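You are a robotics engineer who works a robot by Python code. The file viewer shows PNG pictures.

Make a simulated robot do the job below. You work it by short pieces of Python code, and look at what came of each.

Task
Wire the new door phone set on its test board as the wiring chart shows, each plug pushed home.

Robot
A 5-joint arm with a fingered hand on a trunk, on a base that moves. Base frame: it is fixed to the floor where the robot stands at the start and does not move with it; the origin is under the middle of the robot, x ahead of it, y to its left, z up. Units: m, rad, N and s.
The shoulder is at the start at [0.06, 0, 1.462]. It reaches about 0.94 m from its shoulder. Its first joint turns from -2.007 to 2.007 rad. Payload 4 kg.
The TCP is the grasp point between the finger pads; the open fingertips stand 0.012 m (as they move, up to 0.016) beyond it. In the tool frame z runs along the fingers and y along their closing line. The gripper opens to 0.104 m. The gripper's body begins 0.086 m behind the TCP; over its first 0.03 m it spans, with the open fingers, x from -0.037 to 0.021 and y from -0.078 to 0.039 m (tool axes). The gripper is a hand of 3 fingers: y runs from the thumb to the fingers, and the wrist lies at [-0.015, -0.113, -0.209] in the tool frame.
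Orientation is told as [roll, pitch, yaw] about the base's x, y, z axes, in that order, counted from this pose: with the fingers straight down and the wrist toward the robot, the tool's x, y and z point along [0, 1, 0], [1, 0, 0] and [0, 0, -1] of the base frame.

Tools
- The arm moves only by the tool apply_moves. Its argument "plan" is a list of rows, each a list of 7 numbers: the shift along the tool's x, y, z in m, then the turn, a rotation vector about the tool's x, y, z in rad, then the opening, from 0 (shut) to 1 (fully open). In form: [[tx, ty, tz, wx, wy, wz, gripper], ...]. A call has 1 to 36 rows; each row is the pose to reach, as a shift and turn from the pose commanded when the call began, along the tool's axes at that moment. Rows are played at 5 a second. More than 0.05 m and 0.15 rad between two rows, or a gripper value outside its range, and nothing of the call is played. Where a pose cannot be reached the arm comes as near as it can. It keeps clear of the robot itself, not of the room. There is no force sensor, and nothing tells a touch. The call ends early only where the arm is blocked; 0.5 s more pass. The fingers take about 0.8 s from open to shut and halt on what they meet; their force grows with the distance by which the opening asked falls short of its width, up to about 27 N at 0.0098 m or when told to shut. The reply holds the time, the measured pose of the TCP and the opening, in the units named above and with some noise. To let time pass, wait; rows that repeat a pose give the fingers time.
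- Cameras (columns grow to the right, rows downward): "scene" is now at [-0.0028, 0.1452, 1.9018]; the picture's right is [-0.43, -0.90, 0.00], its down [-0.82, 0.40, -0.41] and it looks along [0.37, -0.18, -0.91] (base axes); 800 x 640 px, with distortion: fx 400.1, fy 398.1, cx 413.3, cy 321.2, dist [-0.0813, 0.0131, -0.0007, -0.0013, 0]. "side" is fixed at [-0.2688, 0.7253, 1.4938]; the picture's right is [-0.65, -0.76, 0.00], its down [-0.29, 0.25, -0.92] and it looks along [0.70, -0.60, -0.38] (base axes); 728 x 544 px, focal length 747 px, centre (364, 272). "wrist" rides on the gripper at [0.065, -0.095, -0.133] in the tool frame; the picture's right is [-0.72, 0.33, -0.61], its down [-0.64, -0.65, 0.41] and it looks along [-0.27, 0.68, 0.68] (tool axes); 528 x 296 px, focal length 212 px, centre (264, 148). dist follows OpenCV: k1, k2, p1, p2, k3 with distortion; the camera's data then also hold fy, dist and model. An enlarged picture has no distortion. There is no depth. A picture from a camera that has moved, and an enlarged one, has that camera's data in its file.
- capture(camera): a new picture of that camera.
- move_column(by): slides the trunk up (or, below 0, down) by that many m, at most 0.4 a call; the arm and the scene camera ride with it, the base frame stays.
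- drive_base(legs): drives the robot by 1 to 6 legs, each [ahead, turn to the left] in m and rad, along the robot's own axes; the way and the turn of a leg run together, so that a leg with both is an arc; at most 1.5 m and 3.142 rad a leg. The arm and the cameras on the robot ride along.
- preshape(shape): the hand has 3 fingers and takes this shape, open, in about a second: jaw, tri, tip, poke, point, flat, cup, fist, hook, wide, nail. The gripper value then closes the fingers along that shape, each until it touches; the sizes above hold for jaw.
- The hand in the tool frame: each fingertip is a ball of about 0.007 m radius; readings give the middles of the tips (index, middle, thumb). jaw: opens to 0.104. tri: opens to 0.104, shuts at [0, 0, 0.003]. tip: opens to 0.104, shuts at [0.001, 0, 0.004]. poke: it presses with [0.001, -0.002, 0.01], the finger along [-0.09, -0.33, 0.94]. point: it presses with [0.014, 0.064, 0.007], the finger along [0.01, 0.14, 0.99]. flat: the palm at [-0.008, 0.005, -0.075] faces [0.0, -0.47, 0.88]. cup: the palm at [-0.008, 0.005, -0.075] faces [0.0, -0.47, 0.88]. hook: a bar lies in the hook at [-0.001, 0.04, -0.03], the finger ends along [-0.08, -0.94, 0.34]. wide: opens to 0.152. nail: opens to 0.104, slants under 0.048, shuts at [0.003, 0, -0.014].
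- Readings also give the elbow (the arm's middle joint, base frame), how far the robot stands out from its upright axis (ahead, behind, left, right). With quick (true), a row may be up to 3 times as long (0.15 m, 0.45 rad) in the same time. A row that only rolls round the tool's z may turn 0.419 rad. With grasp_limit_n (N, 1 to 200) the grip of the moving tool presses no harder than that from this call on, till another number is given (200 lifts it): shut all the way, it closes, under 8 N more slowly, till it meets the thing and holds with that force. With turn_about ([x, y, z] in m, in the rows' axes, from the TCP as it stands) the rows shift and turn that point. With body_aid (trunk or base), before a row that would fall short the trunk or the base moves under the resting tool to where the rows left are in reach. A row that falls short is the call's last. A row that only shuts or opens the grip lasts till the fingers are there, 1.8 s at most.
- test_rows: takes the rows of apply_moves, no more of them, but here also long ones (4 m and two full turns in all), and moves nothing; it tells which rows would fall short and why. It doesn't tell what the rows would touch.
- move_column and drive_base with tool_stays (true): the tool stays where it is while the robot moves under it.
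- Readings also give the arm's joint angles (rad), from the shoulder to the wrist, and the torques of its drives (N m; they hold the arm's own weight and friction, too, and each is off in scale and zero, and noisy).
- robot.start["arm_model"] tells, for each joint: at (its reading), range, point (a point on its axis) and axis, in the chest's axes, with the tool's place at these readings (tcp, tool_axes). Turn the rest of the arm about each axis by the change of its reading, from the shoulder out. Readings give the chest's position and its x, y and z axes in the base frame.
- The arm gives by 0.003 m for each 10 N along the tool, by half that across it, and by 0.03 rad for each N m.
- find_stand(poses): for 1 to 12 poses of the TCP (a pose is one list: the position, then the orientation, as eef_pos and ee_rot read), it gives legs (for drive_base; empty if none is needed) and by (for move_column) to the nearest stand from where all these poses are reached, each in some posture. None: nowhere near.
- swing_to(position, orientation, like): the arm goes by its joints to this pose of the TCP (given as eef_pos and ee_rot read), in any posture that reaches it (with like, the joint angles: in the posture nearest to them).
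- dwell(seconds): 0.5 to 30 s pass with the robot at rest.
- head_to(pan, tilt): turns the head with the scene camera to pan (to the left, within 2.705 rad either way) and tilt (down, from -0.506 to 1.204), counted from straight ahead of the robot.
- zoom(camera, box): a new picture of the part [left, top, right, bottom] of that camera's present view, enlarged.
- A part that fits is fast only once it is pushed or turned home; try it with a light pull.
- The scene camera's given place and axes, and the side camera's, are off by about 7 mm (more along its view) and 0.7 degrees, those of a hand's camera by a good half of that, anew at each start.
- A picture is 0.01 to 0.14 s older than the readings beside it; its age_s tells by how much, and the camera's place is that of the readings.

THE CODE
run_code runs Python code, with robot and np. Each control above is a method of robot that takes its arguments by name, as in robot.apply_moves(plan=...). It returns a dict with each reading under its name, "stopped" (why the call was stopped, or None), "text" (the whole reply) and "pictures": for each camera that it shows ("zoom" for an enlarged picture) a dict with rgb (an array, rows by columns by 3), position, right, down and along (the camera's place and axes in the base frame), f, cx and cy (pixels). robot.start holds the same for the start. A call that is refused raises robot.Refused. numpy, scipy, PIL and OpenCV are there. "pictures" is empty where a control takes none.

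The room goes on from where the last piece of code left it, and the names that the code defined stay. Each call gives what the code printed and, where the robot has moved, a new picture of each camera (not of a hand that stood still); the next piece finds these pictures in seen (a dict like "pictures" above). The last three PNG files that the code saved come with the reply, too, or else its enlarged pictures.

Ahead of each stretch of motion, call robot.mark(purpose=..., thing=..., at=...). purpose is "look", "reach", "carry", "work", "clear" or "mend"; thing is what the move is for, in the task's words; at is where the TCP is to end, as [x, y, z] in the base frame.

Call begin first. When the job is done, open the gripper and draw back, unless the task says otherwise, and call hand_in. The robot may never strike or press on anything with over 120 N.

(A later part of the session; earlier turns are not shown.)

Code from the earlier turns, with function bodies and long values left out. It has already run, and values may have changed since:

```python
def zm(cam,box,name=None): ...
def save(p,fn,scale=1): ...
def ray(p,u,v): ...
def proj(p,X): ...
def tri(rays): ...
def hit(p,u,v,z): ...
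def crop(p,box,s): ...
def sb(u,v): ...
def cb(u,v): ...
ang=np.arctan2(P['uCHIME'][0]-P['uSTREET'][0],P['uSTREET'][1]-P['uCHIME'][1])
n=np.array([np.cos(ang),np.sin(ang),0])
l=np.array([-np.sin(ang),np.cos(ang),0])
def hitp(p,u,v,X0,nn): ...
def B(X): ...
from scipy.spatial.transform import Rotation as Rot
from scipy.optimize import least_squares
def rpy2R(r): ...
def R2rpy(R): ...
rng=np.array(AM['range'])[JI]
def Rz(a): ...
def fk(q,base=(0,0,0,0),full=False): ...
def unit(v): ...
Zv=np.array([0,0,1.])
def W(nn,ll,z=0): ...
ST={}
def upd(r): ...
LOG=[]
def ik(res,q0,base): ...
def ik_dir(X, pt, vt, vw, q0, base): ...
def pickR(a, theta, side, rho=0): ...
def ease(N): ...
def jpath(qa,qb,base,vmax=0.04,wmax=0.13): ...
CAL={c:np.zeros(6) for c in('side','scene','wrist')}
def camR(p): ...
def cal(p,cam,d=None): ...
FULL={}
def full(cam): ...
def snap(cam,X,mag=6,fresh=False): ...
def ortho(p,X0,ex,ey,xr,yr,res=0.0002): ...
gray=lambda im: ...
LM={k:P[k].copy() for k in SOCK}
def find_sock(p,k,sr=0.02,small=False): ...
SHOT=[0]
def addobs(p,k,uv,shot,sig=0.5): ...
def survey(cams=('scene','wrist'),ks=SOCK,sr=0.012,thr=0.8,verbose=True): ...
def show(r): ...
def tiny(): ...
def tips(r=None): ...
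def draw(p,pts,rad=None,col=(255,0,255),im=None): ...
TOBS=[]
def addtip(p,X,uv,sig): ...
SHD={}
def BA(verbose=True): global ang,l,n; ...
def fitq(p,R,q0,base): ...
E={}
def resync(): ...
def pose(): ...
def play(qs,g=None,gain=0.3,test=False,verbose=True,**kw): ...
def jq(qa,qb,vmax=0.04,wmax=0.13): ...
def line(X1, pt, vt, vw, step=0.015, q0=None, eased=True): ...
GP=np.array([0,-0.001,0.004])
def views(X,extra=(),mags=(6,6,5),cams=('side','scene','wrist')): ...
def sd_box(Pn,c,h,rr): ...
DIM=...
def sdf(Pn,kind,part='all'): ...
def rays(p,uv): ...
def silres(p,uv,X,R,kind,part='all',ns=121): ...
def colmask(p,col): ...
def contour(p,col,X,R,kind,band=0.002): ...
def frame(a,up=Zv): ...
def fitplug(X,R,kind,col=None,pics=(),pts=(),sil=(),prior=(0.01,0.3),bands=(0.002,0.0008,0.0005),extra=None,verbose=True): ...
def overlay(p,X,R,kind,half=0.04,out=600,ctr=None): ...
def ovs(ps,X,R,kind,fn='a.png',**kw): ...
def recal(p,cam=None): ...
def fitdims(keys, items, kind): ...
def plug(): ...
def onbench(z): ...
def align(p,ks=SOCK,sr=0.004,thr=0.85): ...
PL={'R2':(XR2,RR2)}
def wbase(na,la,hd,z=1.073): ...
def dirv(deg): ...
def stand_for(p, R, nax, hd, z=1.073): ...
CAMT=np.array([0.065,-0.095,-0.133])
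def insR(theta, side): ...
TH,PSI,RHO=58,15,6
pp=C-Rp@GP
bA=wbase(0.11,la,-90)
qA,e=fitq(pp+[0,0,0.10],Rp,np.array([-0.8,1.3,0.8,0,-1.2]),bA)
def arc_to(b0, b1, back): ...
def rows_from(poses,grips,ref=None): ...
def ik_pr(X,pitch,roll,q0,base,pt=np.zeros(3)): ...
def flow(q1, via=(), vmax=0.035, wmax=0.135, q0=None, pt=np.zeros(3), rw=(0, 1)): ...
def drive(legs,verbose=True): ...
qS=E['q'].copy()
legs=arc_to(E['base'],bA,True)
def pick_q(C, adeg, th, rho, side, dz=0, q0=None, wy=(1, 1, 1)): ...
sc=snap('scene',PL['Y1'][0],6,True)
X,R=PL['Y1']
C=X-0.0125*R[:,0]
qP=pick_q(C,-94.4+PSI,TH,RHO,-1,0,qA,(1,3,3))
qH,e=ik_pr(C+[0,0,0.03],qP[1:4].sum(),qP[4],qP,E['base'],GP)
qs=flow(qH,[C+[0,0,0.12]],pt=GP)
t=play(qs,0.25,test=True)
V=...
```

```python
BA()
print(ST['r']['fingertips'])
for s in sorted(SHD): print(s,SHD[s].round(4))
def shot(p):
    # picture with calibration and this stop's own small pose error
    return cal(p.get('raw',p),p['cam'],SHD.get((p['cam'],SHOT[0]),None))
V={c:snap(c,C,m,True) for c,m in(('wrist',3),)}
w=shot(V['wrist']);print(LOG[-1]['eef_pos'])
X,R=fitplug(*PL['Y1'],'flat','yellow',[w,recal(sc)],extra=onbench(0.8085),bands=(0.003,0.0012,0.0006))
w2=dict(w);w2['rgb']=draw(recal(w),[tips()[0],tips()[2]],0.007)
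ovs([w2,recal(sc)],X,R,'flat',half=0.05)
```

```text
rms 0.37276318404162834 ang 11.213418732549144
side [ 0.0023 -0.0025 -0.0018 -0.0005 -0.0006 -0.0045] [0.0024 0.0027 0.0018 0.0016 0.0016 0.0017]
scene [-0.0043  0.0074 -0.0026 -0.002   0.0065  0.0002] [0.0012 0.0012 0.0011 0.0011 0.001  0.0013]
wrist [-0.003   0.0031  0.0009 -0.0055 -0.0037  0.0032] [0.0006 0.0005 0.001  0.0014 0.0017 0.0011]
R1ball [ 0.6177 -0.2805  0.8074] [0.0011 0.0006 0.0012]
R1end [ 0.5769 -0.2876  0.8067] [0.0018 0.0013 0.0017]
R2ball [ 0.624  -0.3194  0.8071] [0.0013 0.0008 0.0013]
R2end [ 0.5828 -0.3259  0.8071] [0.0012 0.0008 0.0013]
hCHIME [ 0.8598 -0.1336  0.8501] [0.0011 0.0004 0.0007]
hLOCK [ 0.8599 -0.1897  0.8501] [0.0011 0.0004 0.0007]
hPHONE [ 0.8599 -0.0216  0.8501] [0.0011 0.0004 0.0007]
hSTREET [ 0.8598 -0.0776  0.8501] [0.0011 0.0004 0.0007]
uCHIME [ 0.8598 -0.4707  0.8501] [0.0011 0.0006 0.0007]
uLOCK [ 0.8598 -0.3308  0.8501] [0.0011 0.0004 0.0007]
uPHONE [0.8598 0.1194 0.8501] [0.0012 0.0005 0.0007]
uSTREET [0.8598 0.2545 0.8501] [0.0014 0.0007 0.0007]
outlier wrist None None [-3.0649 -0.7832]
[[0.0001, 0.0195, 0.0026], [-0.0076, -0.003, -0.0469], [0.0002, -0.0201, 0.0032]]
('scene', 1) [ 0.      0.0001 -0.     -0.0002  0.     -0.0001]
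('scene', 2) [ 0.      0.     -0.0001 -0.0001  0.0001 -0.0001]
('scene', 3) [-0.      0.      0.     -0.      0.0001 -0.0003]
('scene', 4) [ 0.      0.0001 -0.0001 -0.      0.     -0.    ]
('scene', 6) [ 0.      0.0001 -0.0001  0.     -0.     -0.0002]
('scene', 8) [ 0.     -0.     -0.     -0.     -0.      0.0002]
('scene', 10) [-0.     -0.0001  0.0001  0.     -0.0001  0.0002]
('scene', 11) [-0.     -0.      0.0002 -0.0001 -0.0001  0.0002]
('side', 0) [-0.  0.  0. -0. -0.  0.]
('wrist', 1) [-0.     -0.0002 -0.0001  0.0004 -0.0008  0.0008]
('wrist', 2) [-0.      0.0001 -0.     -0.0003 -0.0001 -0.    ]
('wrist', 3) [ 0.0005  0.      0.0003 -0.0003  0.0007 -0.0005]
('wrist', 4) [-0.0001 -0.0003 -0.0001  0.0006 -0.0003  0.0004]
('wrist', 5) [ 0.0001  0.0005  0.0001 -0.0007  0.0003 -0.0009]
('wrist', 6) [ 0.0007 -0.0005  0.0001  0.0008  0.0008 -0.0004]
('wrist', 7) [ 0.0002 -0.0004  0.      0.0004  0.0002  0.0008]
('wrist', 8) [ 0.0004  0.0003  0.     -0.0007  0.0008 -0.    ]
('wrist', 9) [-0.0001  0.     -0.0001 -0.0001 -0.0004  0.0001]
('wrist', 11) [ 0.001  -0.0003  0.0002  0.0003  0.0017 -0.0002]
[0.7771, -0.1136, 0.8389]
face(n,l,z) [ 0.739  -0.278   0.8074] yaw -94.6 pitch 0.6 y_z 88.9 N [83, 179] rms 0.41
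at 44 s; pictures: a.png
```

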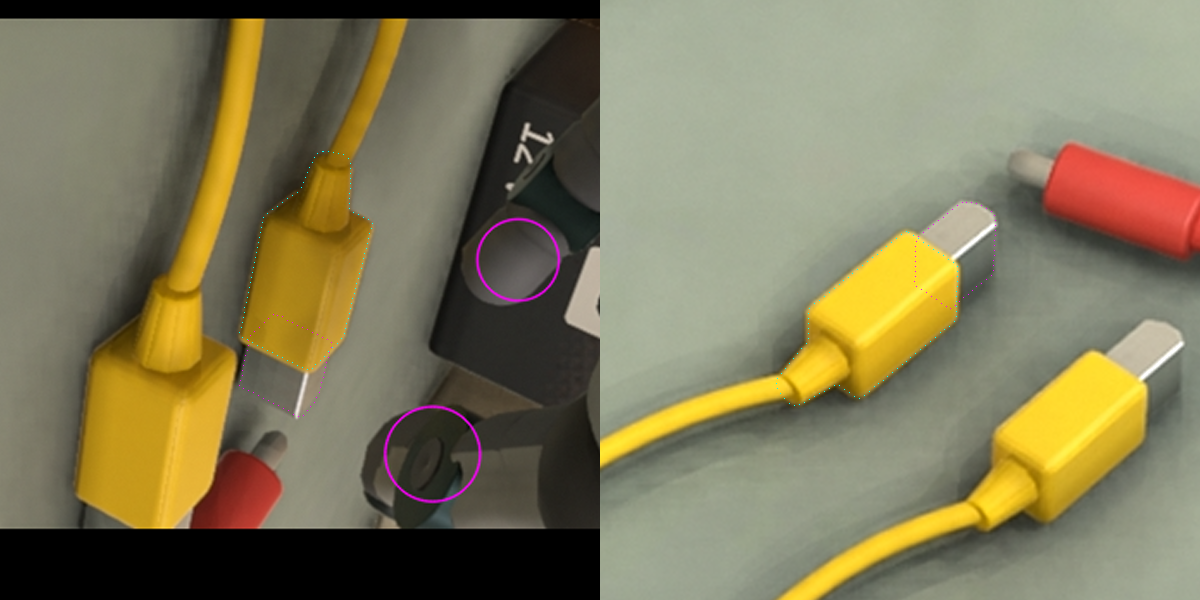

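```python
for o in TOBS: o['sig']*=3
BA(False);print(CAL['wrist'],LM['hPHONE']@n,LM['hPHONE'][2])
X,R=fitplug(X,R,'flat','yellow',[shot(w),recal(sc)],extra=onbench(0.8075));PL['Y1']=(X,R)
ZT=X[2]-0.0071;print('table',ZT)
C=X-0.0125*R[:,0];C[2]=ZT+0.0092
GP=np.array([0,-0.001,0.004])
qP=pick_q(C+0.001*n,-76,59,6,-1,0,E['q'],(1,4,4))
qs=flow(qP,pt=GP,vmax=0.008)
r=play(qs,0.215,grasp_limit_n=10)
V={c:snap(c,C,m,True) for c,m in(('wrist',3),)};w=V['wrist'];print(r['fingertips'])
w2=dict(w);w2['rgb']=draw(w,[tips()[0],tips()[2]],0.007);ovs([w2],X,R,'flat',half=0.045)
```

```text
[-0.0019  0.0028  0.0004 -0.0057 -0.0049  0.0029] 0.8592445876538535 0.8504706488644717
face(n,l,z) [ 0.7383 -0.2772  0.8081] yaw -94.6 pitch 0.5 y_z 88.9 N [82, 178] rms 0.42
table 0.8009638592499543
q [-1.0922  1.1882  1.1548 -0.281  -1.3117] dir -74.0 theta 59.0 rho 5.9 poserr 0.0001 cam [ 0.61  -0.145  0.835]
t 46.1 pos(n,l,z) [ 0.7392 -0.2623  0.8109] err mm [-1.3 -1.1 -1.2] rot [-0.003 -0.001 -0.002] w 0.0202 tq [  0.69 -21.68  -5.63  -0.75  -0.08] chest [0.0485, 0.2994, 1.0727]
[[-0.0006, 0.0188, 0.0043], [-0.0086, -0.004, -0.0468], [0.0002, -0.0201, 0.0032]]
at 46 s; pictures: scene, wrist, side, a.png
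```

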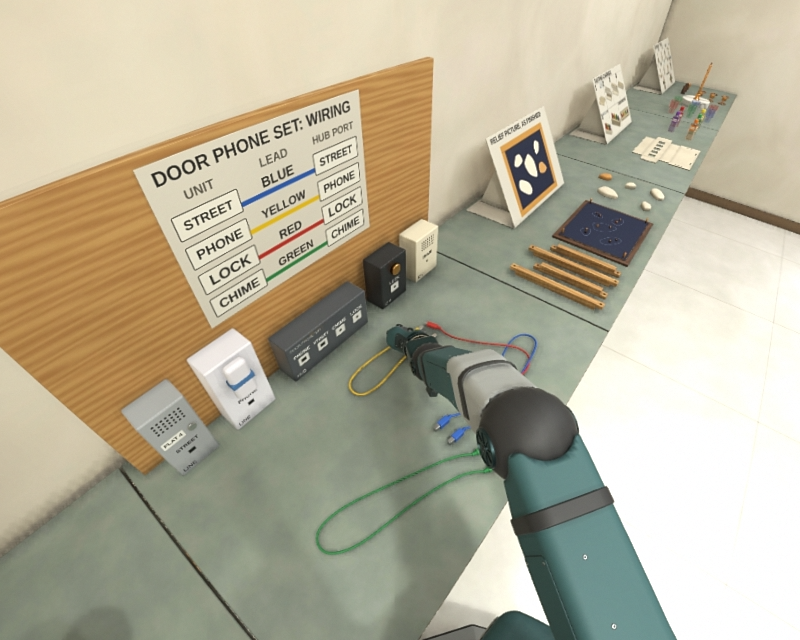

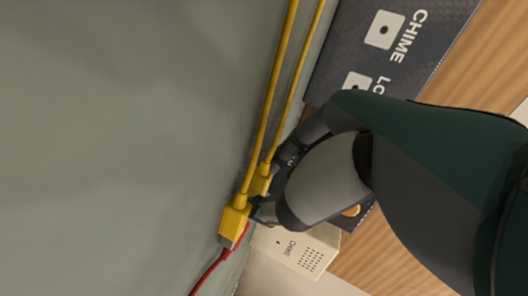

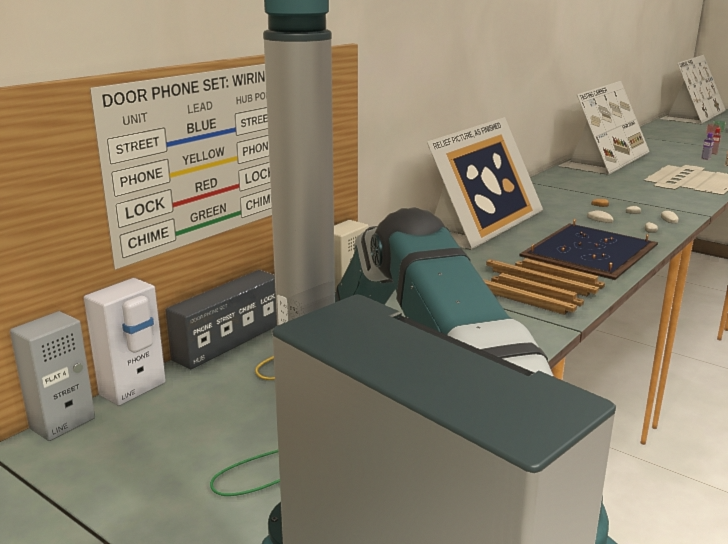

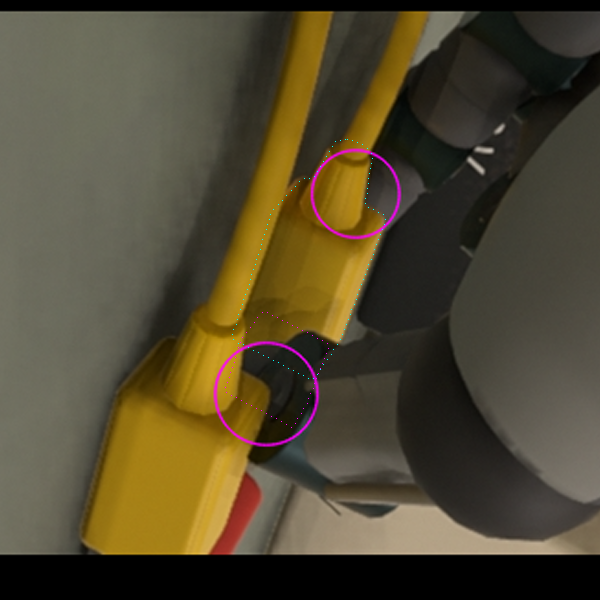

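```python
r=play([E['q']]*3,0,grasp_limit_n=12);print(r['fingertips'])
w=snap('wrist',C,3,True)
def inhand(X,R):
    p_,R_=ST['p'],ST['R'];h=R_.T@(X-p_);hr=R_.T@R;aa=hr[:,0]
    print('in hand face',h,'theta',np.degrees(np.arctan2(aa[2],abs(aa[0]))).round(1),'psi',np.degrees(np.arcsin(aa[1])).round(1),'roll',np.degrees(np.arcsin(hr[1,1])).round(1),'centre',h-0.0125*aa)
    return dict(p=h,R=hr)
best=None
for d in(0,8,16,22):
    Rr=Rz(np.radians(d))@R;X1,R1=fitplug(X-0.0125*R[:,0]+0.0125*Rr[:,0],Rr,'flat','yellow',[w],extra=onbench(ZT+0.0075),prior=(0.003,0.2),bands=(0.0015,0.0008))
w2=dict(w);ovs([w2],X1,R1,'flat',half=0.035,out=800);inhand(X1,R1)
```

```text
t 47.4 pos(n,l,z) [ 0.7392 -0.2622  0.8113] err mm [-0.9 -0.7 -0.4] rot [-0.001 -0.002 -0.001] w 0.0096 tq [  0.81 -21.55  -5.18  -0.67  -0.07] chest [0.0484, 0.2995, 1.0727]
[[0.0021, 0.0103, 0.0034], [-0.0087, -0.0032, -0.0525], [-0.0007, -0.0134, 0.0026]]
face(n,l,z) [ 0.7383 -0.2779  0.8092] yaw -92.2 pitch 2.2 y_z 82.3 N [54] rms 0.75
face(n,l,z) [ 0.7395 -0.2784  0.809 ] yaw -90.9 pitch 2.0 y_z 83.2 N [52] rms 0.7
face(n,l,z) [ 0.74   -0.2773  0.8088] yaw -85.0 pitch 0.5 y_z 82.6 N [52] rms 0.7
face(n,l,z) [ 0.7428 -0.2773  0.8081] yaw -78.1 pitch -0.6 y_z 84.9 N [42] rms 0.7
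in hand face [-0.0052 -0.0004  0.015 ] theta 60.1 psi -3.8 roll -0.8 centre [0.001  0.0005 0.0041]
at 47 s; pictures: scene, wrist, side, a.png
```

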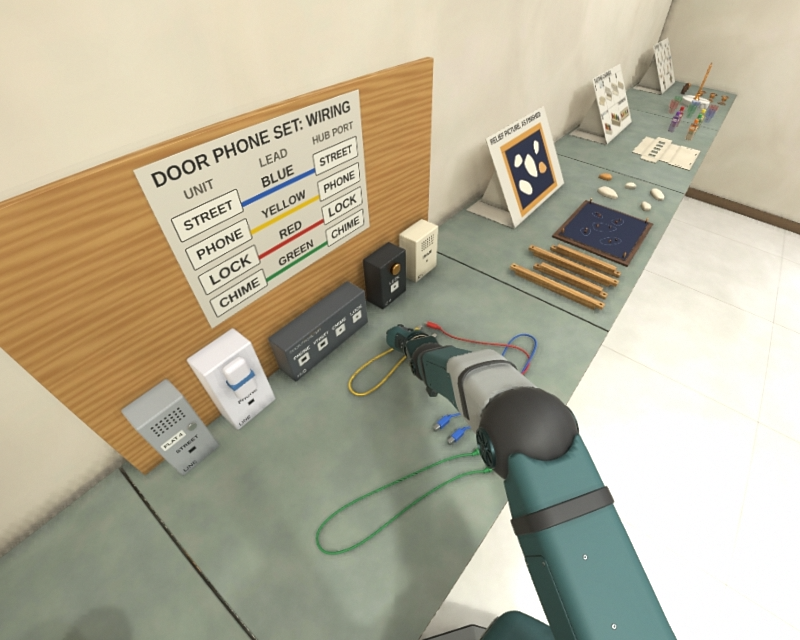

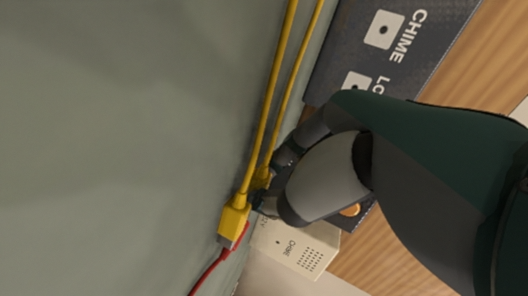

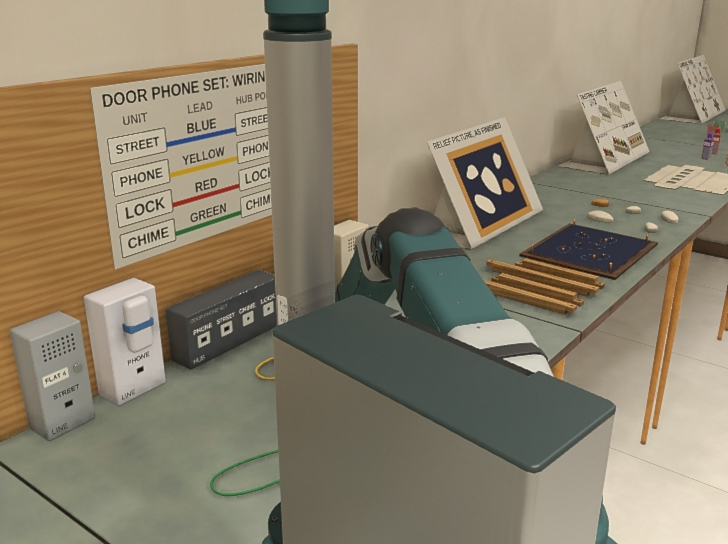

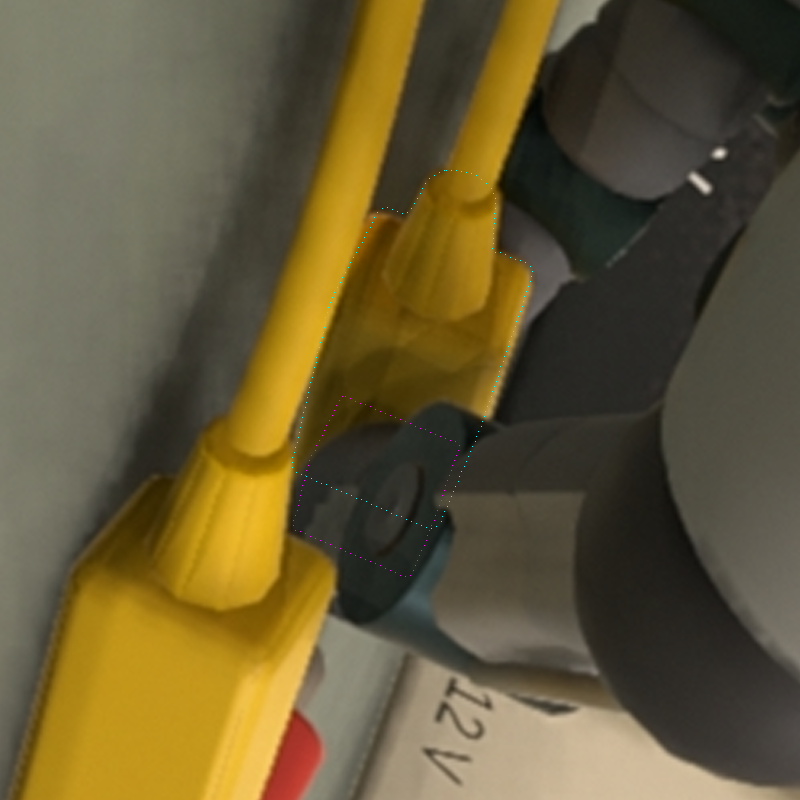

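```python
Ri=insR(60,-1);pi_=LM['hPHONE']-0.012*n-Ri@GP
la,dist,az=stand_for(pi_,Ri,0.095,-85);bB=wbase(0.095,la,-85)
qI,e=fitq(pi_,Ri,np.array([-0.9,1.3,0.6,0.2,0]),bB);print(la,dist,qI,e)
qC,e=ik_pr(W(0.675,-0.19,0.885),qI[1:4].sum(),qI[4],E['q'],E['base']);print(qC,e)
p_,R_=pose()
qs=flow(qC,[p_+[0,0,0.07],p_+[0,0,0.08]],vmax=0.02,wmax=0.12,rw=(0.2,1))
print(len(qs),[round((lambda p,R:(p+R@CAMT)[2])(*fk(q,E['base'])),3) for q in qs])
t=play(qs,0,test=True);print(t)
if t.startswith('every'):
    robot.mark(purpose='carry',thing='yellow lead plug to hub PHONE port',at=[float(v) for v in pi_])
    r=play(qs,0);print(r['fingertips'])
    survey(('wrist','scene'))
    V={c:snap(c,ST['p'],m,True) for c,m in(('side',6),('scene',6),('wrist',4))}
    H=inhand.__call__(X1,R1) if False else None
    hp=np.array([-0.0052,-0.0004,0.015]);aa=unit([-0.5,0,0.866]);hR=np.c_[aa,np.cross([0,-1,0],aa),[0,-1,0]]
    X,R=ST['p']+ST['R']@hp,ST['R']@hR
    ovs([V['scene'],V['wrist']],X,R,'flat',half=0.035,out=700)
```

```text
0.4871577396608781 0.6671829050737617 [-0.9503  1.3209  0.8171  0.079   3.002 ] 0.02702319320436318
[-1.0933  0.8305  1.7341 -0.3476  3.002 ] 1.3606564948817577e-11
40 [np.float64(0.842), np.float64(0.861), np.float64(0.873), np.float64(0.879), np.float64(0.886), np.float64(0.893), np.float64(0.901), np.float64(0.909), np.float64(0.918), np.float64(0.926), np.float64(0.935), np.float64(0.944), np.float64(0.952), np.float64(0.961), np.float64(0.969), np.float64(0.978), np.float64(0.985), np.float64(0.993), np.float64(1.0), np.float64(1.006), np.float64(1.012), np.float64(1.017), np.float64(1.021), np.float64(1.025), np.float64(1.028), np.float64(1.03), np.float64(1.031), np.float64(1.031), np.float64(1.031), np.float64(1.03), np.float64(1.028), np.float64(1.025), np.float64(1.021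), np.float64(1.017), np.float64(1.012), np.float64(1.007), np.float64(1.002), np.float64(0.996), np.float64(0.99), np.float64(0.987)]
Traceback (most recent call last):
  File "code35", line 9, in <module>
    t=play(qs,0,test=True);print(t)
  File "code18", line 14, in play
    if test: return robot.test_rows(plan=rows)['text']
                    ~~~~~~~~~~~~~~~^^^^^^^^^^^
Refused: the rows must be a list of 1 to 36 entries
at 47 s; pictures: none, as the robot has not moved
```

```python
hp=np.array([-0.0052,-0.0004,0.015]);aa=unit([-0.5,0,0.866]);H=dict(p=hp,R=np.c_[aa,np.cross([0,-1,0],aa),[0,-1,0]])
def ins_q(Xf,base,q0,j7,pitch=0.0,Hh=None):
    Hh=Hh or H
    def f(x):
        p,R=fk(np.r_[x,j7],base);return np.r_[p+R@Hh['p']-Xf,0.1*((R@Hh['R'][:,0])[2]-np.sin(np.radians(pitch)))]
    s=least_squares(f,np.clip(q0[:4],[-1.9,-.3,0.3,-2],[1.9,2.7,2.5,2]),bounds=([rng[0,0],rng[1,0],0.22,rng[3,0]],rng[:4,1]),xtol=1e-10,ftol=1e-10)
    return np.r_[s.x,j7],np.linalg.norm(s.fun)
def desc(q,base,Hh=None):
    Hh=Hh or H;p,R,J=fk(q,base,True);Rr=R@Hh['R'];aa=Rr[:,0]
    return dict(yaw=round(float(np.degrees(np.arctan2(aa@l,aa@n))),1),pitch=round(float(np.degrees(np.arcsin(aa[2]))),1),roll=round(float(np.degrees(np.arcsin(Rr[2,1]))),1),reach=round(float(np.linalg.norm(J[3]-J[1])),3),q=q.round(3))
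for la in(0.44,0.47,0.5,0.53):
    bB=wbase(0.09,la,-85);qI,e=ins_q(LM['hPHONE']+0.002*n,bB,np.array([-0.9,1.3,0.6,0.2]),-2.99);print(la,round(e,4),desc(qI,bB))
bB=wbase(0.09,0.47,-85);qI,e=ins_q(LM['hPHONE']+0.002*n,bB,np.array([-0.9,1.3,0.6,0.2]),-2.99)
qC,e=ik_pr(W(0.675,-0.19,0.885),qI[1:4].sum(),qI[4],E['q'],E['base']);print(qC,e)
p_,R_=pose()
qs=flow(qC,[p_+[0,0,0.07],p_+[0,0,0.08]],vmax=0.02,wmax=0.12,rw=(0.2,1))
t=play(qs,0,test=True);print(len(qs),t)
if t.startswith('every'):
    robot.mark(purpose='carry',thing='yellow lead plug to hub PHONE port',at=[float(v) for v in pi_])
    r=play(qs,0);print(r['fingertips'])
    survey(('wrist','scene'))
    V={c:snap(c,ST['p'],m,True) for c,m in(('side',6),('scene',6),('wrist',4))}
    X,R=ST['p']+ST['R']@H['p'],ST['R']@H['R']
    ovs([V['scene'],V['wrist']],X,R,'flat',half=0.035,out=700)
```

```text
0.44 0.0 {'yaw': -2.0, 'pitch': 0.0, 'roll': 7.6, 'reach': 0.656, 'q': array([-1.02 ,  1.249,  0.912,  0.117, -2.99 ])}
0.47 0.0 {'yaw': -3.8, 'pitch': 0.0, 'roll': 7.6, 'reach': 0.67, 'q': array([-0.989,  1.313,  0.781,  0.184, -2.99 ])}
0.5 0.0 {'yaw': -5.5, 'pitch': 0.0, 'roll': 7.6, 'reach': 0.685, 'q': array([-0.96 ,  1.403,  0.599,  0.276, -2.99 ])}
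0.53 0.002 {'yaw': -7.1, 'pitch': 0.8, 'roll': 7.2, 'reach': 0.698, 'q': array([-0.931,  1.599,  0.22 ,  0.443, -2.99 ])}
[-1.1076  0.8137  1.702  -0.2382 -2.99  ] 2.8877855220020192e-11
18 every row is in reach
fingertips at the last pose, as now bent (base frame): [[0.701, -0.058, 0.875], [0.657, -0.023, 0.893], [0.702, -0.058, 0.898]]
t 51.4 pos(n,l,z) [ 0.674  -0.1894  0.8861] err mm [-1.   0.6  1.1] rot [-0.     0.003 -0.003] w 0.0072 tq [  0.94 -17.82  -4.96  -0.64  -0.11] chest [0.0484, 0.2994, 1.0727]
[[0.0013, 0.0112, 0.0034], [-0.0092, -0.0019, -0.0595], [0.0019, -0.0123, 0.0031]]
wrist uPHONE:0.31(2.8,-5.0) hPHONE:0.98(1.3,-1.7) hSTREET:0.99(1.0,-1.8) hCHIME:0.99(0.7,-1.9) hLOCK:0.99(0.5,-2.0) uLOCK:0.99(0.1,-2.3) uCHIME:0.98(-0.1,-2.6)
scene uSTREET:0.98(0.3,-0.3) uPHONE:0.87(0.3,-0.2) hPHONE:0.97(0.3,-0.2) hSTREET:0.97(0.2,-0.1) hCHIME:0.98(0.2,-0.1) hLOCK:0.98(0.1,-0.1) uLOCK:0.98(0.2,-0.2) uCHIME:0.97(0.3,-0.0)
at 51 s; pictures: scene, wrist, side, a.png
```

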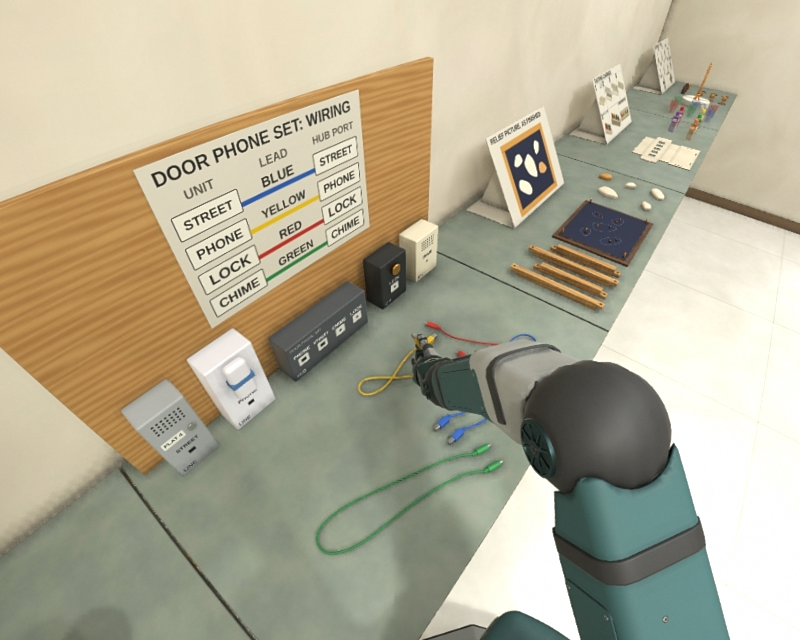

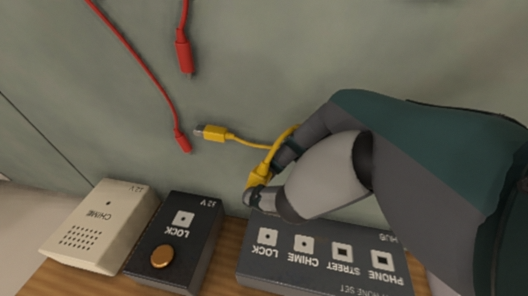

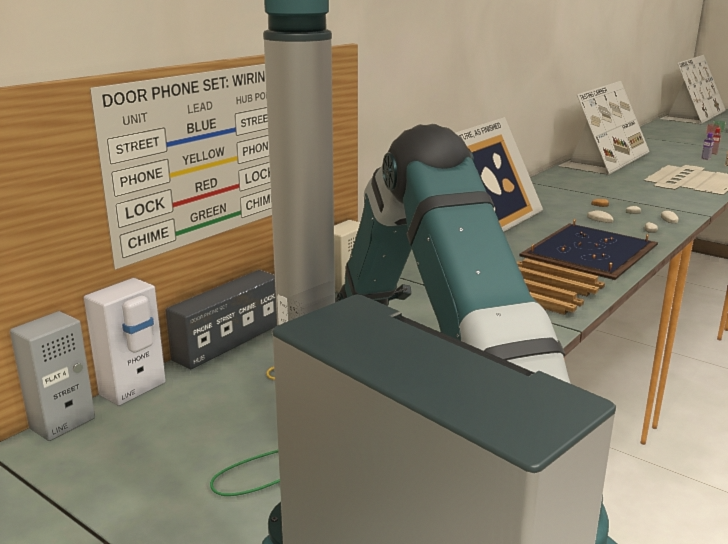

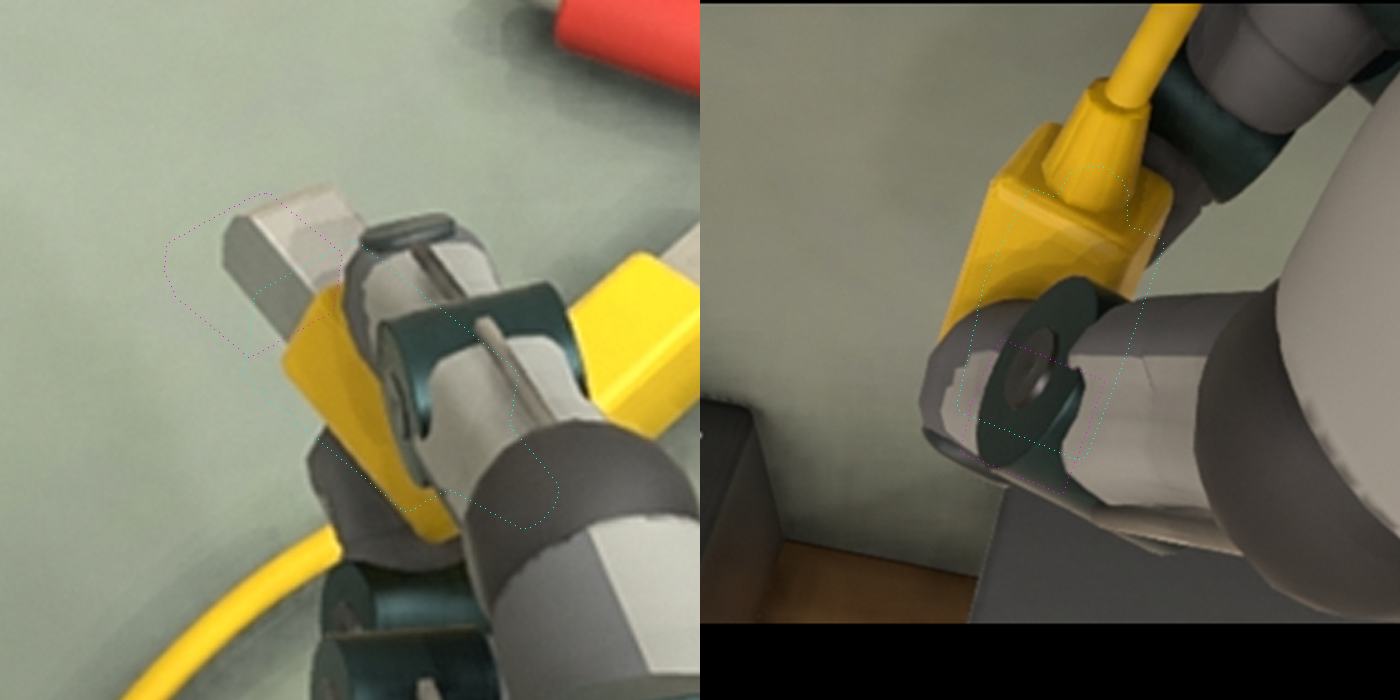

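```python
BA(False)
def wire():
    D=DIM;nw,nt,nl=D['nw'],D['nt'],D['nl'];c=0.0023;E_=[]
    prof=[(0,nt),(nl-c,nt),(nl,nt-c),(nl,-nt+c),(nl-c,-nt),(0,-nt)]
    for i,(x,z) in enumerate(prof):
        E_.append(([x,-nw,z],[x,nw,z]))
        if i<5:
            for y in(-nw,nw): E_.append(([x,y,z],[prof[i+1][0],y,prof[i+1][1]]))
    w_,t_,L=D['fw']-.0003,D['ft']-.0003,D['fL']-.0003
    for y in(-w_,w_):
        for z in(-t_,t_): E_.append(([-.0003,y,z],[-L,y,z]))
        for x in(-.0003,-L): E_.append(([x,y,-t_],[x,y,t_]))
    for z in(-t_,t_):
        for x in(-.0003,-L): E_.append(([x,-w_,z],[x,w_,z]))
    return np.array(E_)
def ovw(ps,X,R,fn='a.png',half=0.03,out=700,ctr=None,extra=()):
    ims=[];qs_=[]
    for p in ps:
        im,q=overlay(p,X,R,None,half,out,ctr)
        for A,B_ in wire():
            N=int(np.linalg.norm(A-B_)/0.0008)+2
            for u,v in proj(q,X+np.linspace(A,B_,N)@R.T):
                if 0<=u<out-1 and 0<=v<out-1: im[int(v):int(v)+2,int(u):int(u)+2]=(255,0,255) if max(A[0],B_[0])>=0 else (0,90,255)
        for Y in extra:
            u,v=proj(q,Y)
            if 0<=u<out-1 and 0<=v<out-1: im[int(v):int(v)+2,int(u):int(u)+2]=(0,255,0)
        ims.append(im);qs_.append(q)
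    save(np.hstack(ims),fn);return qs_
Vc,Vw=shot(V['scene']),shot(V['wrist'])
X0,R0_=ST['p']+ST['R']@H['p'],ST['R']@H['R']
# pixel picks were made in the earlier overlay windows
def same(qold,pnew,pold):
    q=dict(qold)
    for k in('position','right','down','along'): q[k]=pnew[k]
    return q
qc=same(overlay(V['scene'],X0,R0_,None,0.035,700)[1],Vc,None);qw=same(overlay(V['wrist'],X0,R0_,None,0.035,700)[1],Vw,None)
D=DIM
pts_=[(qc,np.array([247,215]),[D['nl']-.0023,D['nw'],D['nt']]),(qc,np.array([226,268]),[D['nl']-.0023,D['nw'],-D['nt']]),
(qw,np.array([420,97]),[-D['fL']-D['frl'],0,0]),(qw,np.array([296,183]),[-D['fL']+.0003,-D['fw']+.0003,D['ft']-.0003])]
X,R=fitplug(X0,R0_,'flat',pts=pts_,bands=(1,),prior=(0.005,0.15))
X,R=fitplug(X,R,'flat','yellow',[Vc,Vw],pts_,bands=(0.001,0.0005,0.0004))
Hn=inhand(X,R);Q=ovw([Vc,Vw],X,R)
```

```text
face(n,l,z) [ 0.6855 -0.1994  0.8849] yaw -17.0 pitch 11.1 y_z 10.5 N [] rms 0.81
face(n,l,z) [ 0.6834 -0.1974  0.8879] yaw -14.4 pitch 13.1 y_z 14.4 N [54, 110] rms 0.6
in hand face [-0.0004 -0.0026  0.0122] theta 62.9 psi -13.8 roll -6.8 centre [0.0052 0.0003 0.0013]
at 51 s; pictures: a.png
```

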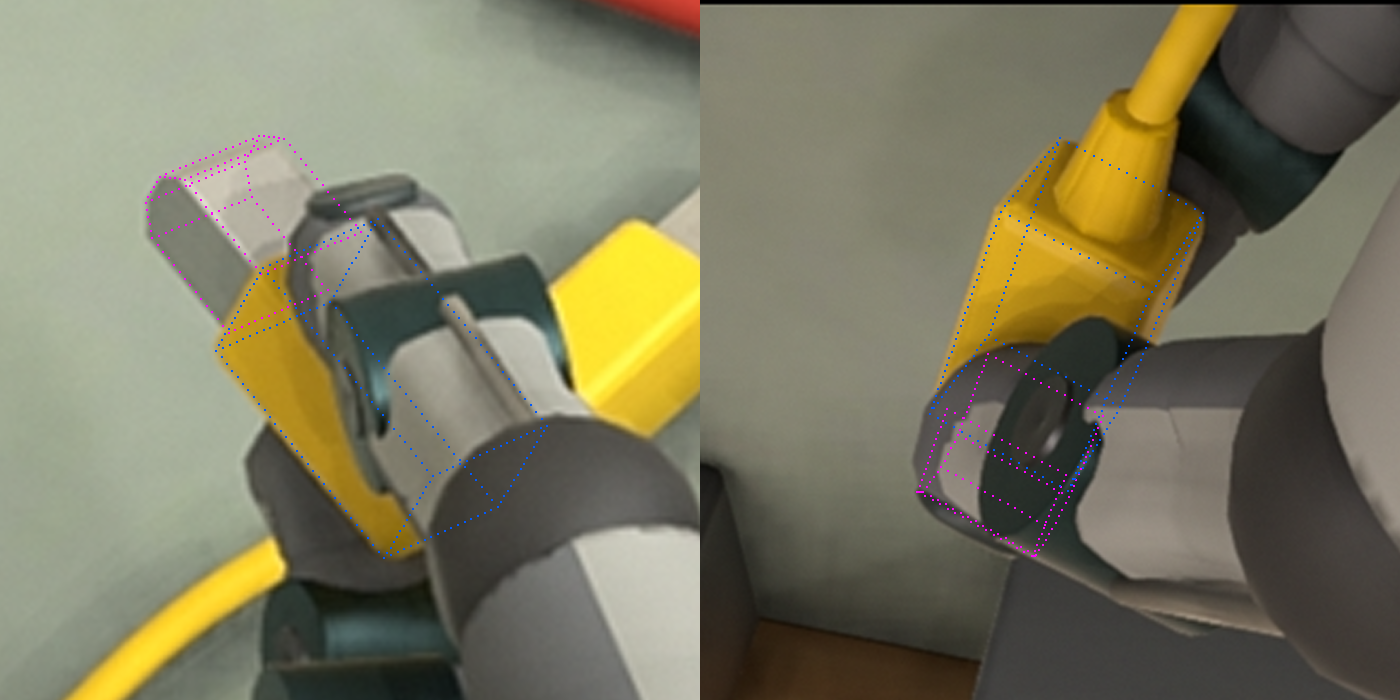

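```python
H=Hn;w0=V['wrist']
def wcrop():
    return cal(robot.zoom(camera='wrist',box=[216,150,304,200+0])['pictures']['zoom'],'wrist')
wa=wcrop()
r=upd(robot.dwell(seconds=2));wb=wcrop();print(r['width'],r['fingertips'])
r=play([E['q']]*10,0,grasp_limit_n=24);print(r['fingertips']);wc=wcrop()
save(np.vstack([x['rgb'] for x in(wa,wb,wc)]),'a.png',1.3)
```

```text
0.0096 [[0.0024, 0.0105, 0.0044], [-0.0092, -0.0019, -0.0595], [-0.0003, -0.0132, 0.0022]]
t 55.7 pos(n,l,z) [ 0.674  -0.1899  0.8861] err mm [-0.6  0.2  0.8] rot [-0.001  0.001 -0.001] w 0.0072 tq [  0.37 -17.92  -5.39  -0.68  -0.19] chest [0.0484, 0.2994, 1.0727]
[[0.0006, 0.009, 0.0037], [-0.0092, -0.0019, -0.0595], [-0.0024, -0.0119, 0.0014]]
at 56 s; pictures: scene, wrist, side, a.png
```

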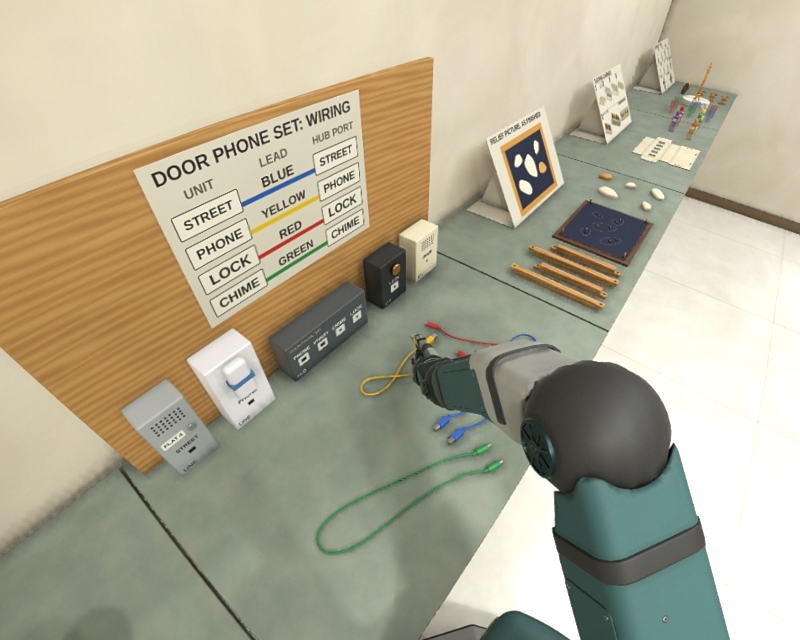

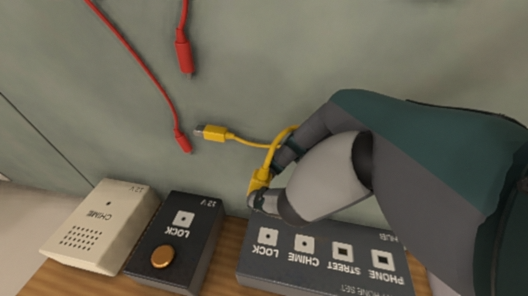

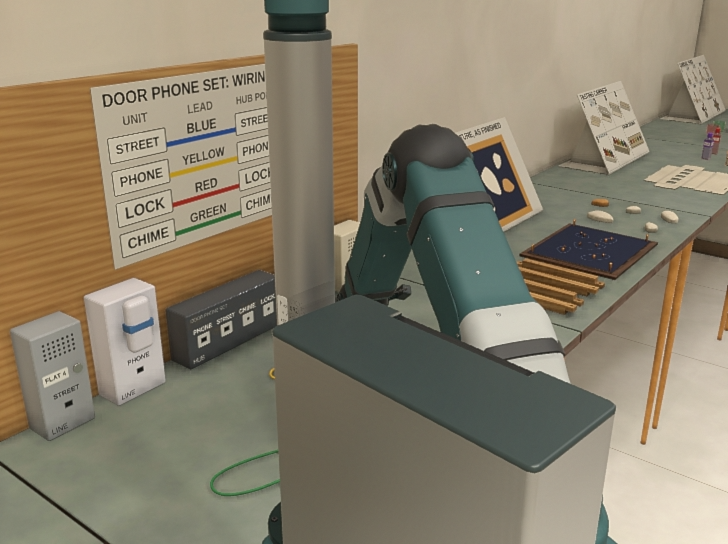

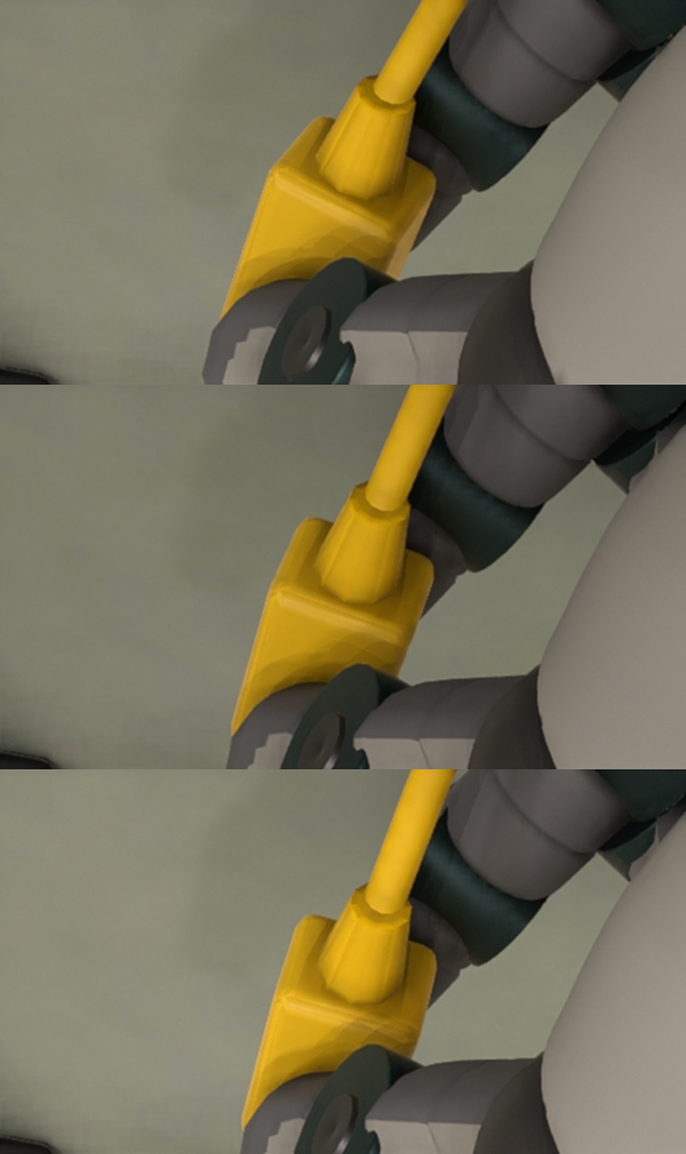

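```python
survey(('wrist','scene'),verbose=False);BA(False)
V={c:shot(snap(c,ST['p'],m,True)) for c,m in(('scene',6),('wrist',4))}
X,R=ST['p']+ST['R']@H['p'],ST['R']@H['R']
X,R=fitplug(X,R,'flat','yellow',list(V.values()),bands=(0.002,0.001,0.0005),prior=(0.004,0.2))
Hn=inhand(X,R);Q=ovw(list(V.values()),X,R)
```

```text
face(n,l,z) [ 0.6837 -0.1956  0.8875] yaw -11.4 pitch 6.4 y_z 14.4 N [27, 53] rms 0.53
in hand face [-0.002 -0.002  0.011] theta 60.9 psi -6.7 roll -6.8 centre [ 0.004  -0.0005  0.0001]
at 56 s; pictures: a.png
```

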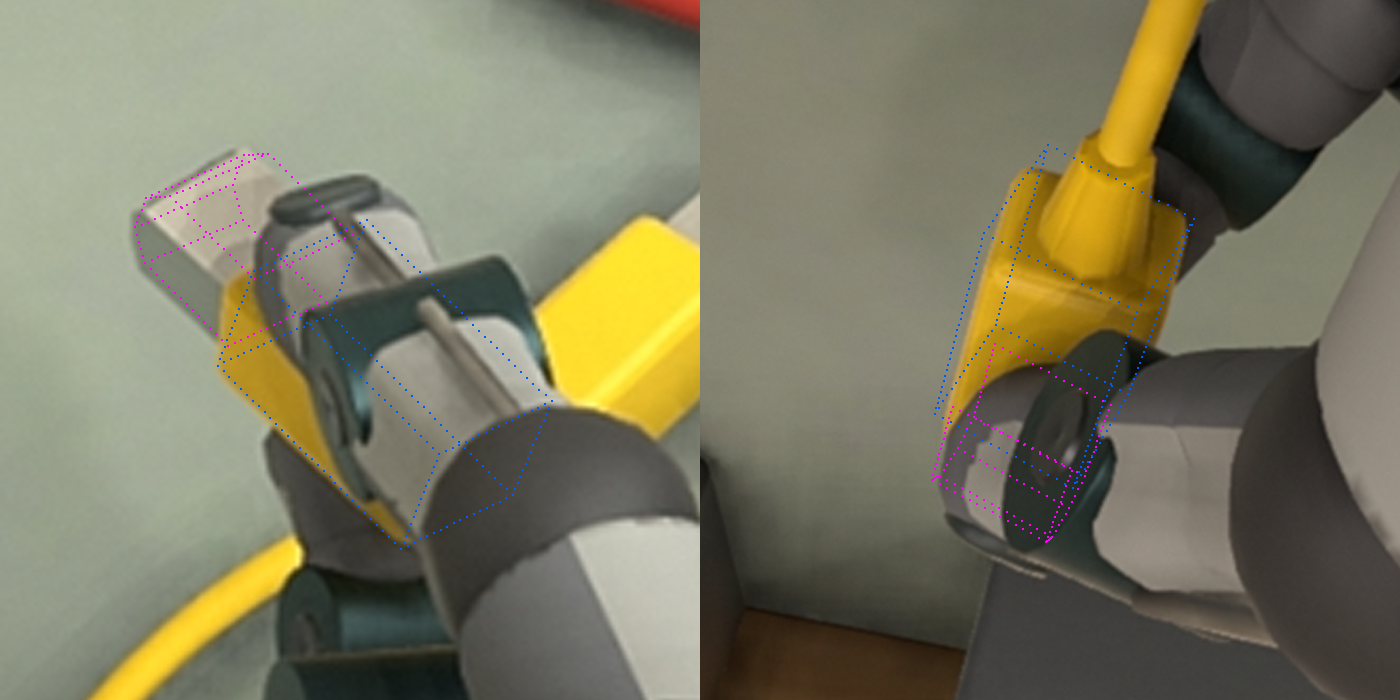

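```python
D=DIM;w_,t_,L_=D['fw']-.0003,D['ft']-.0003,D['fL']-.0003;cs=D['nl']-.0023
FP=dict(nTL=[cs,D['nw'],D['nt']],nTR=[cs,-D['nw'],D['nt']],nBL=[cs,D['nw'],-D['nt']],nBR=[cs,-D['nw'],-D['nt']],
 rTL=[-L_,w_,t_],rTR=[-L_,-w_,t_],rBL=[-L_,w_,-t_],rBR=[-L_,-w_,-t_],end=[-D['fL']-D['frl'],0,0],
 fTL=[-.0003,w_,t_],fTR=[-.0003,-w_,t_],fBL=[-.0003,w_,-t_],fBR=[-.0003,-w_,-t_],oTL=[0,D['nw'],D['nt']],oTR=[0,-D['nw'],D['nt']],oBL=[0,D['nw'],-D['nt']],oBR=[0,-D['nw'],-D['nt']],
 tTL=[D['nl'],D['nw'],D['nt']-.0023],tTR=[D['nl'],-D['nw'],D['nt']-.0023],tBL=[D['nl'],D['nw'],-D['nt']+.0023],tBR=[D['nl'],-D['nw'],-D['nt']+.0023])
def mk(Q,*ds,out=700): return [(q,np.array(uv,float)-[out*i,0],FP[k]) for i,(q,d) in enumerate(zip(Q,ds)) for k,uv in d.items()]
pts_=mk(Q,dict(nTL=(141,212),nTR=(240,151),nBL=(139,266)),dict(rTR=(992,268),rTL=(1160,308),rBL=(1186,221),rBR=(1023,174),end=(1121,152)))
X,R=fitplug(X,R,'flat',pts=pts_,bands=(1,),prior=(0.005,0.3))
X,R=fitplug(X,R,'flat','yellow',list(V.values()),pts_,bands=(0.0006,0.0004))
Hn=inhand(X,R);Q=ovw(list(V.values()),X,R)
```

```text
face(n,l,z) [ 0.6843 -0.1943  0.8888] yaw -9.2 pitch 5.8 y_z 0.8 N [] rms 2.93
face(n,l,z) [ 0.6843 -0.195   0.888 ] yaw -10.5 pitch 4.6 y_z 1.3 N [33, 93] rms 1.37
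in hand face [-0.0029 -0.0024  0.011 ] theta 60.3 psi -4.8 roll 6.3 centre [ 0.0033 -0.0013  0.0002]
at 56 s; pictures: a.png
```

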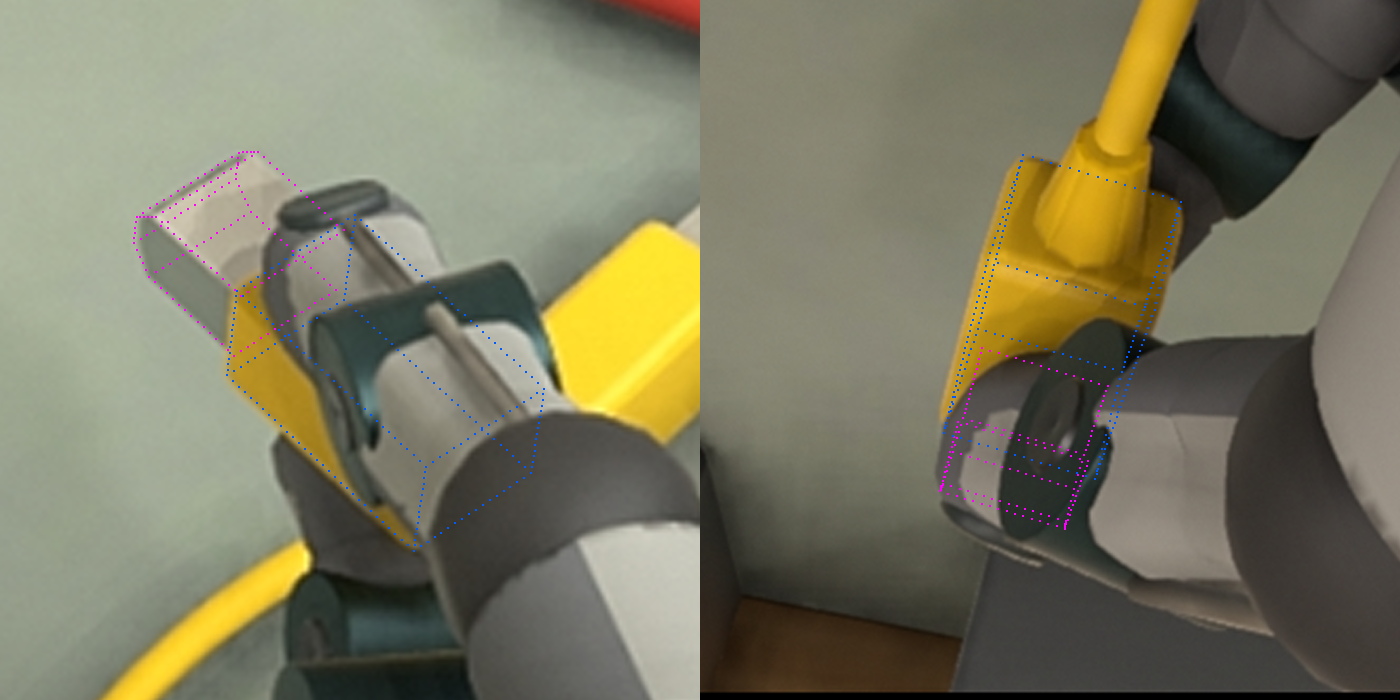

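```python
H=Hn
for la in(0.40,0.42,0.44,0.46):
    bB=wbase(0.095,la,-86);qI,e=ins_q(LM['hPHONE']+0.002*n,bB,np.array([-0.9,1.3,0.6,0.2]),-2.99);print(la,round(e,4),desc(qI,bB))
r=play([E['q']],0,grasp_limit_n=12)
hd=np.degrees(E['base'][2]-ang)
r=drive([[0,float(np.radians(-86-hd))],[-0.135,0]]);print(r['fingertips'])
survey(('wrist','scene'),verbose=False);BA(False)
def remeasure(col,cams=(('scene',6),('wrist',4)),bands=(0.001,0.0005),half=0.03,extra=(),ctr=None):
    global V,X,R,Q
    X,R=ST['p']+ST['R']@H['p'],ST['R']@H['R']
    V={c:shot(snap(c,X,m,True)) for c,m in cams}
    X,R=fitplug(X,R,'flat',col,list(V.values()),bands=bands,prior=(0.002,0.1))
    h=inhand(X,R);Q=ovw(list(V.values()),X,R,half=half,extra=extra,ctr=ctr);return h
Hn=remeasure('yellow')
```

```text
0.4 0.0 {'yaw': -0.6, 'pitch': 0.0, 'roll': 3.4, 'reach': 0.648, 'q': array([-1.08 ,  1.194,  0.974,  0.199, -2.99 ])}
0.42 0.0 {'yaw': -1.8, 'pitch': 0.0, 'roll': 3.4, 'reach': 0.657, 'q': array([-1.058,  1.228,  0.904,  0.235, -2.99 ])}
0.44 0.0 {'yaw': -3.0, 'pitch': 0.0, 'roll': 3.4, 'reach': 0.666, 'q': array([-1.037,  1.268,  0.822,  0.277, -2.99 ])}
0.46 0.0 {'yaw': -4.2, 'pitch': 0.0, 'roll': 3.4, 'reach': 0.675, 'q': array([-1.017,  1.317,  0.723,  0.326, -2.99 ])}
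t 56.4 pos(n,l,z) [ 0.674  -0.19    0.8861] err mm [-0.4  0.2  0.5] rot [-0.001  0.001 -0.001] w 0.0072 tq [  0.35 -18.26  -5.09  -0.68  -0.17] chest [0.0484, 0.2994, 1.0727]
t 58.7 base(n,l) 0.10580980965907145 0.28423089941086815 hd -96.5321531880798 stopped stopped in leg 1: the robot was blocked (the scanner: something stands in the base's way); the commanded pose is now the measured one [0.41, 0.286, 0.641, 0.326] [] w 0.0072
[[0.002, 0.01, 0.0041], [-0.0092, -0.0019, -0.0595], [-0.0003, -0.0127, 0.0027]]
face(n,l,z) [ 0.6924 -0.1859  0.8878] yaw -10.5 pitch 4.9 y_z 5.3 N [73, 99] rms 0.4
in hand face [-0.0024 -0.0028  0.0118] theta 61.2 psi -5.2 roll 2.4 centre [ 0.0036 -0.0017  0.0009]
at 59 s; pictures: scene, wrist, side, a.png
```

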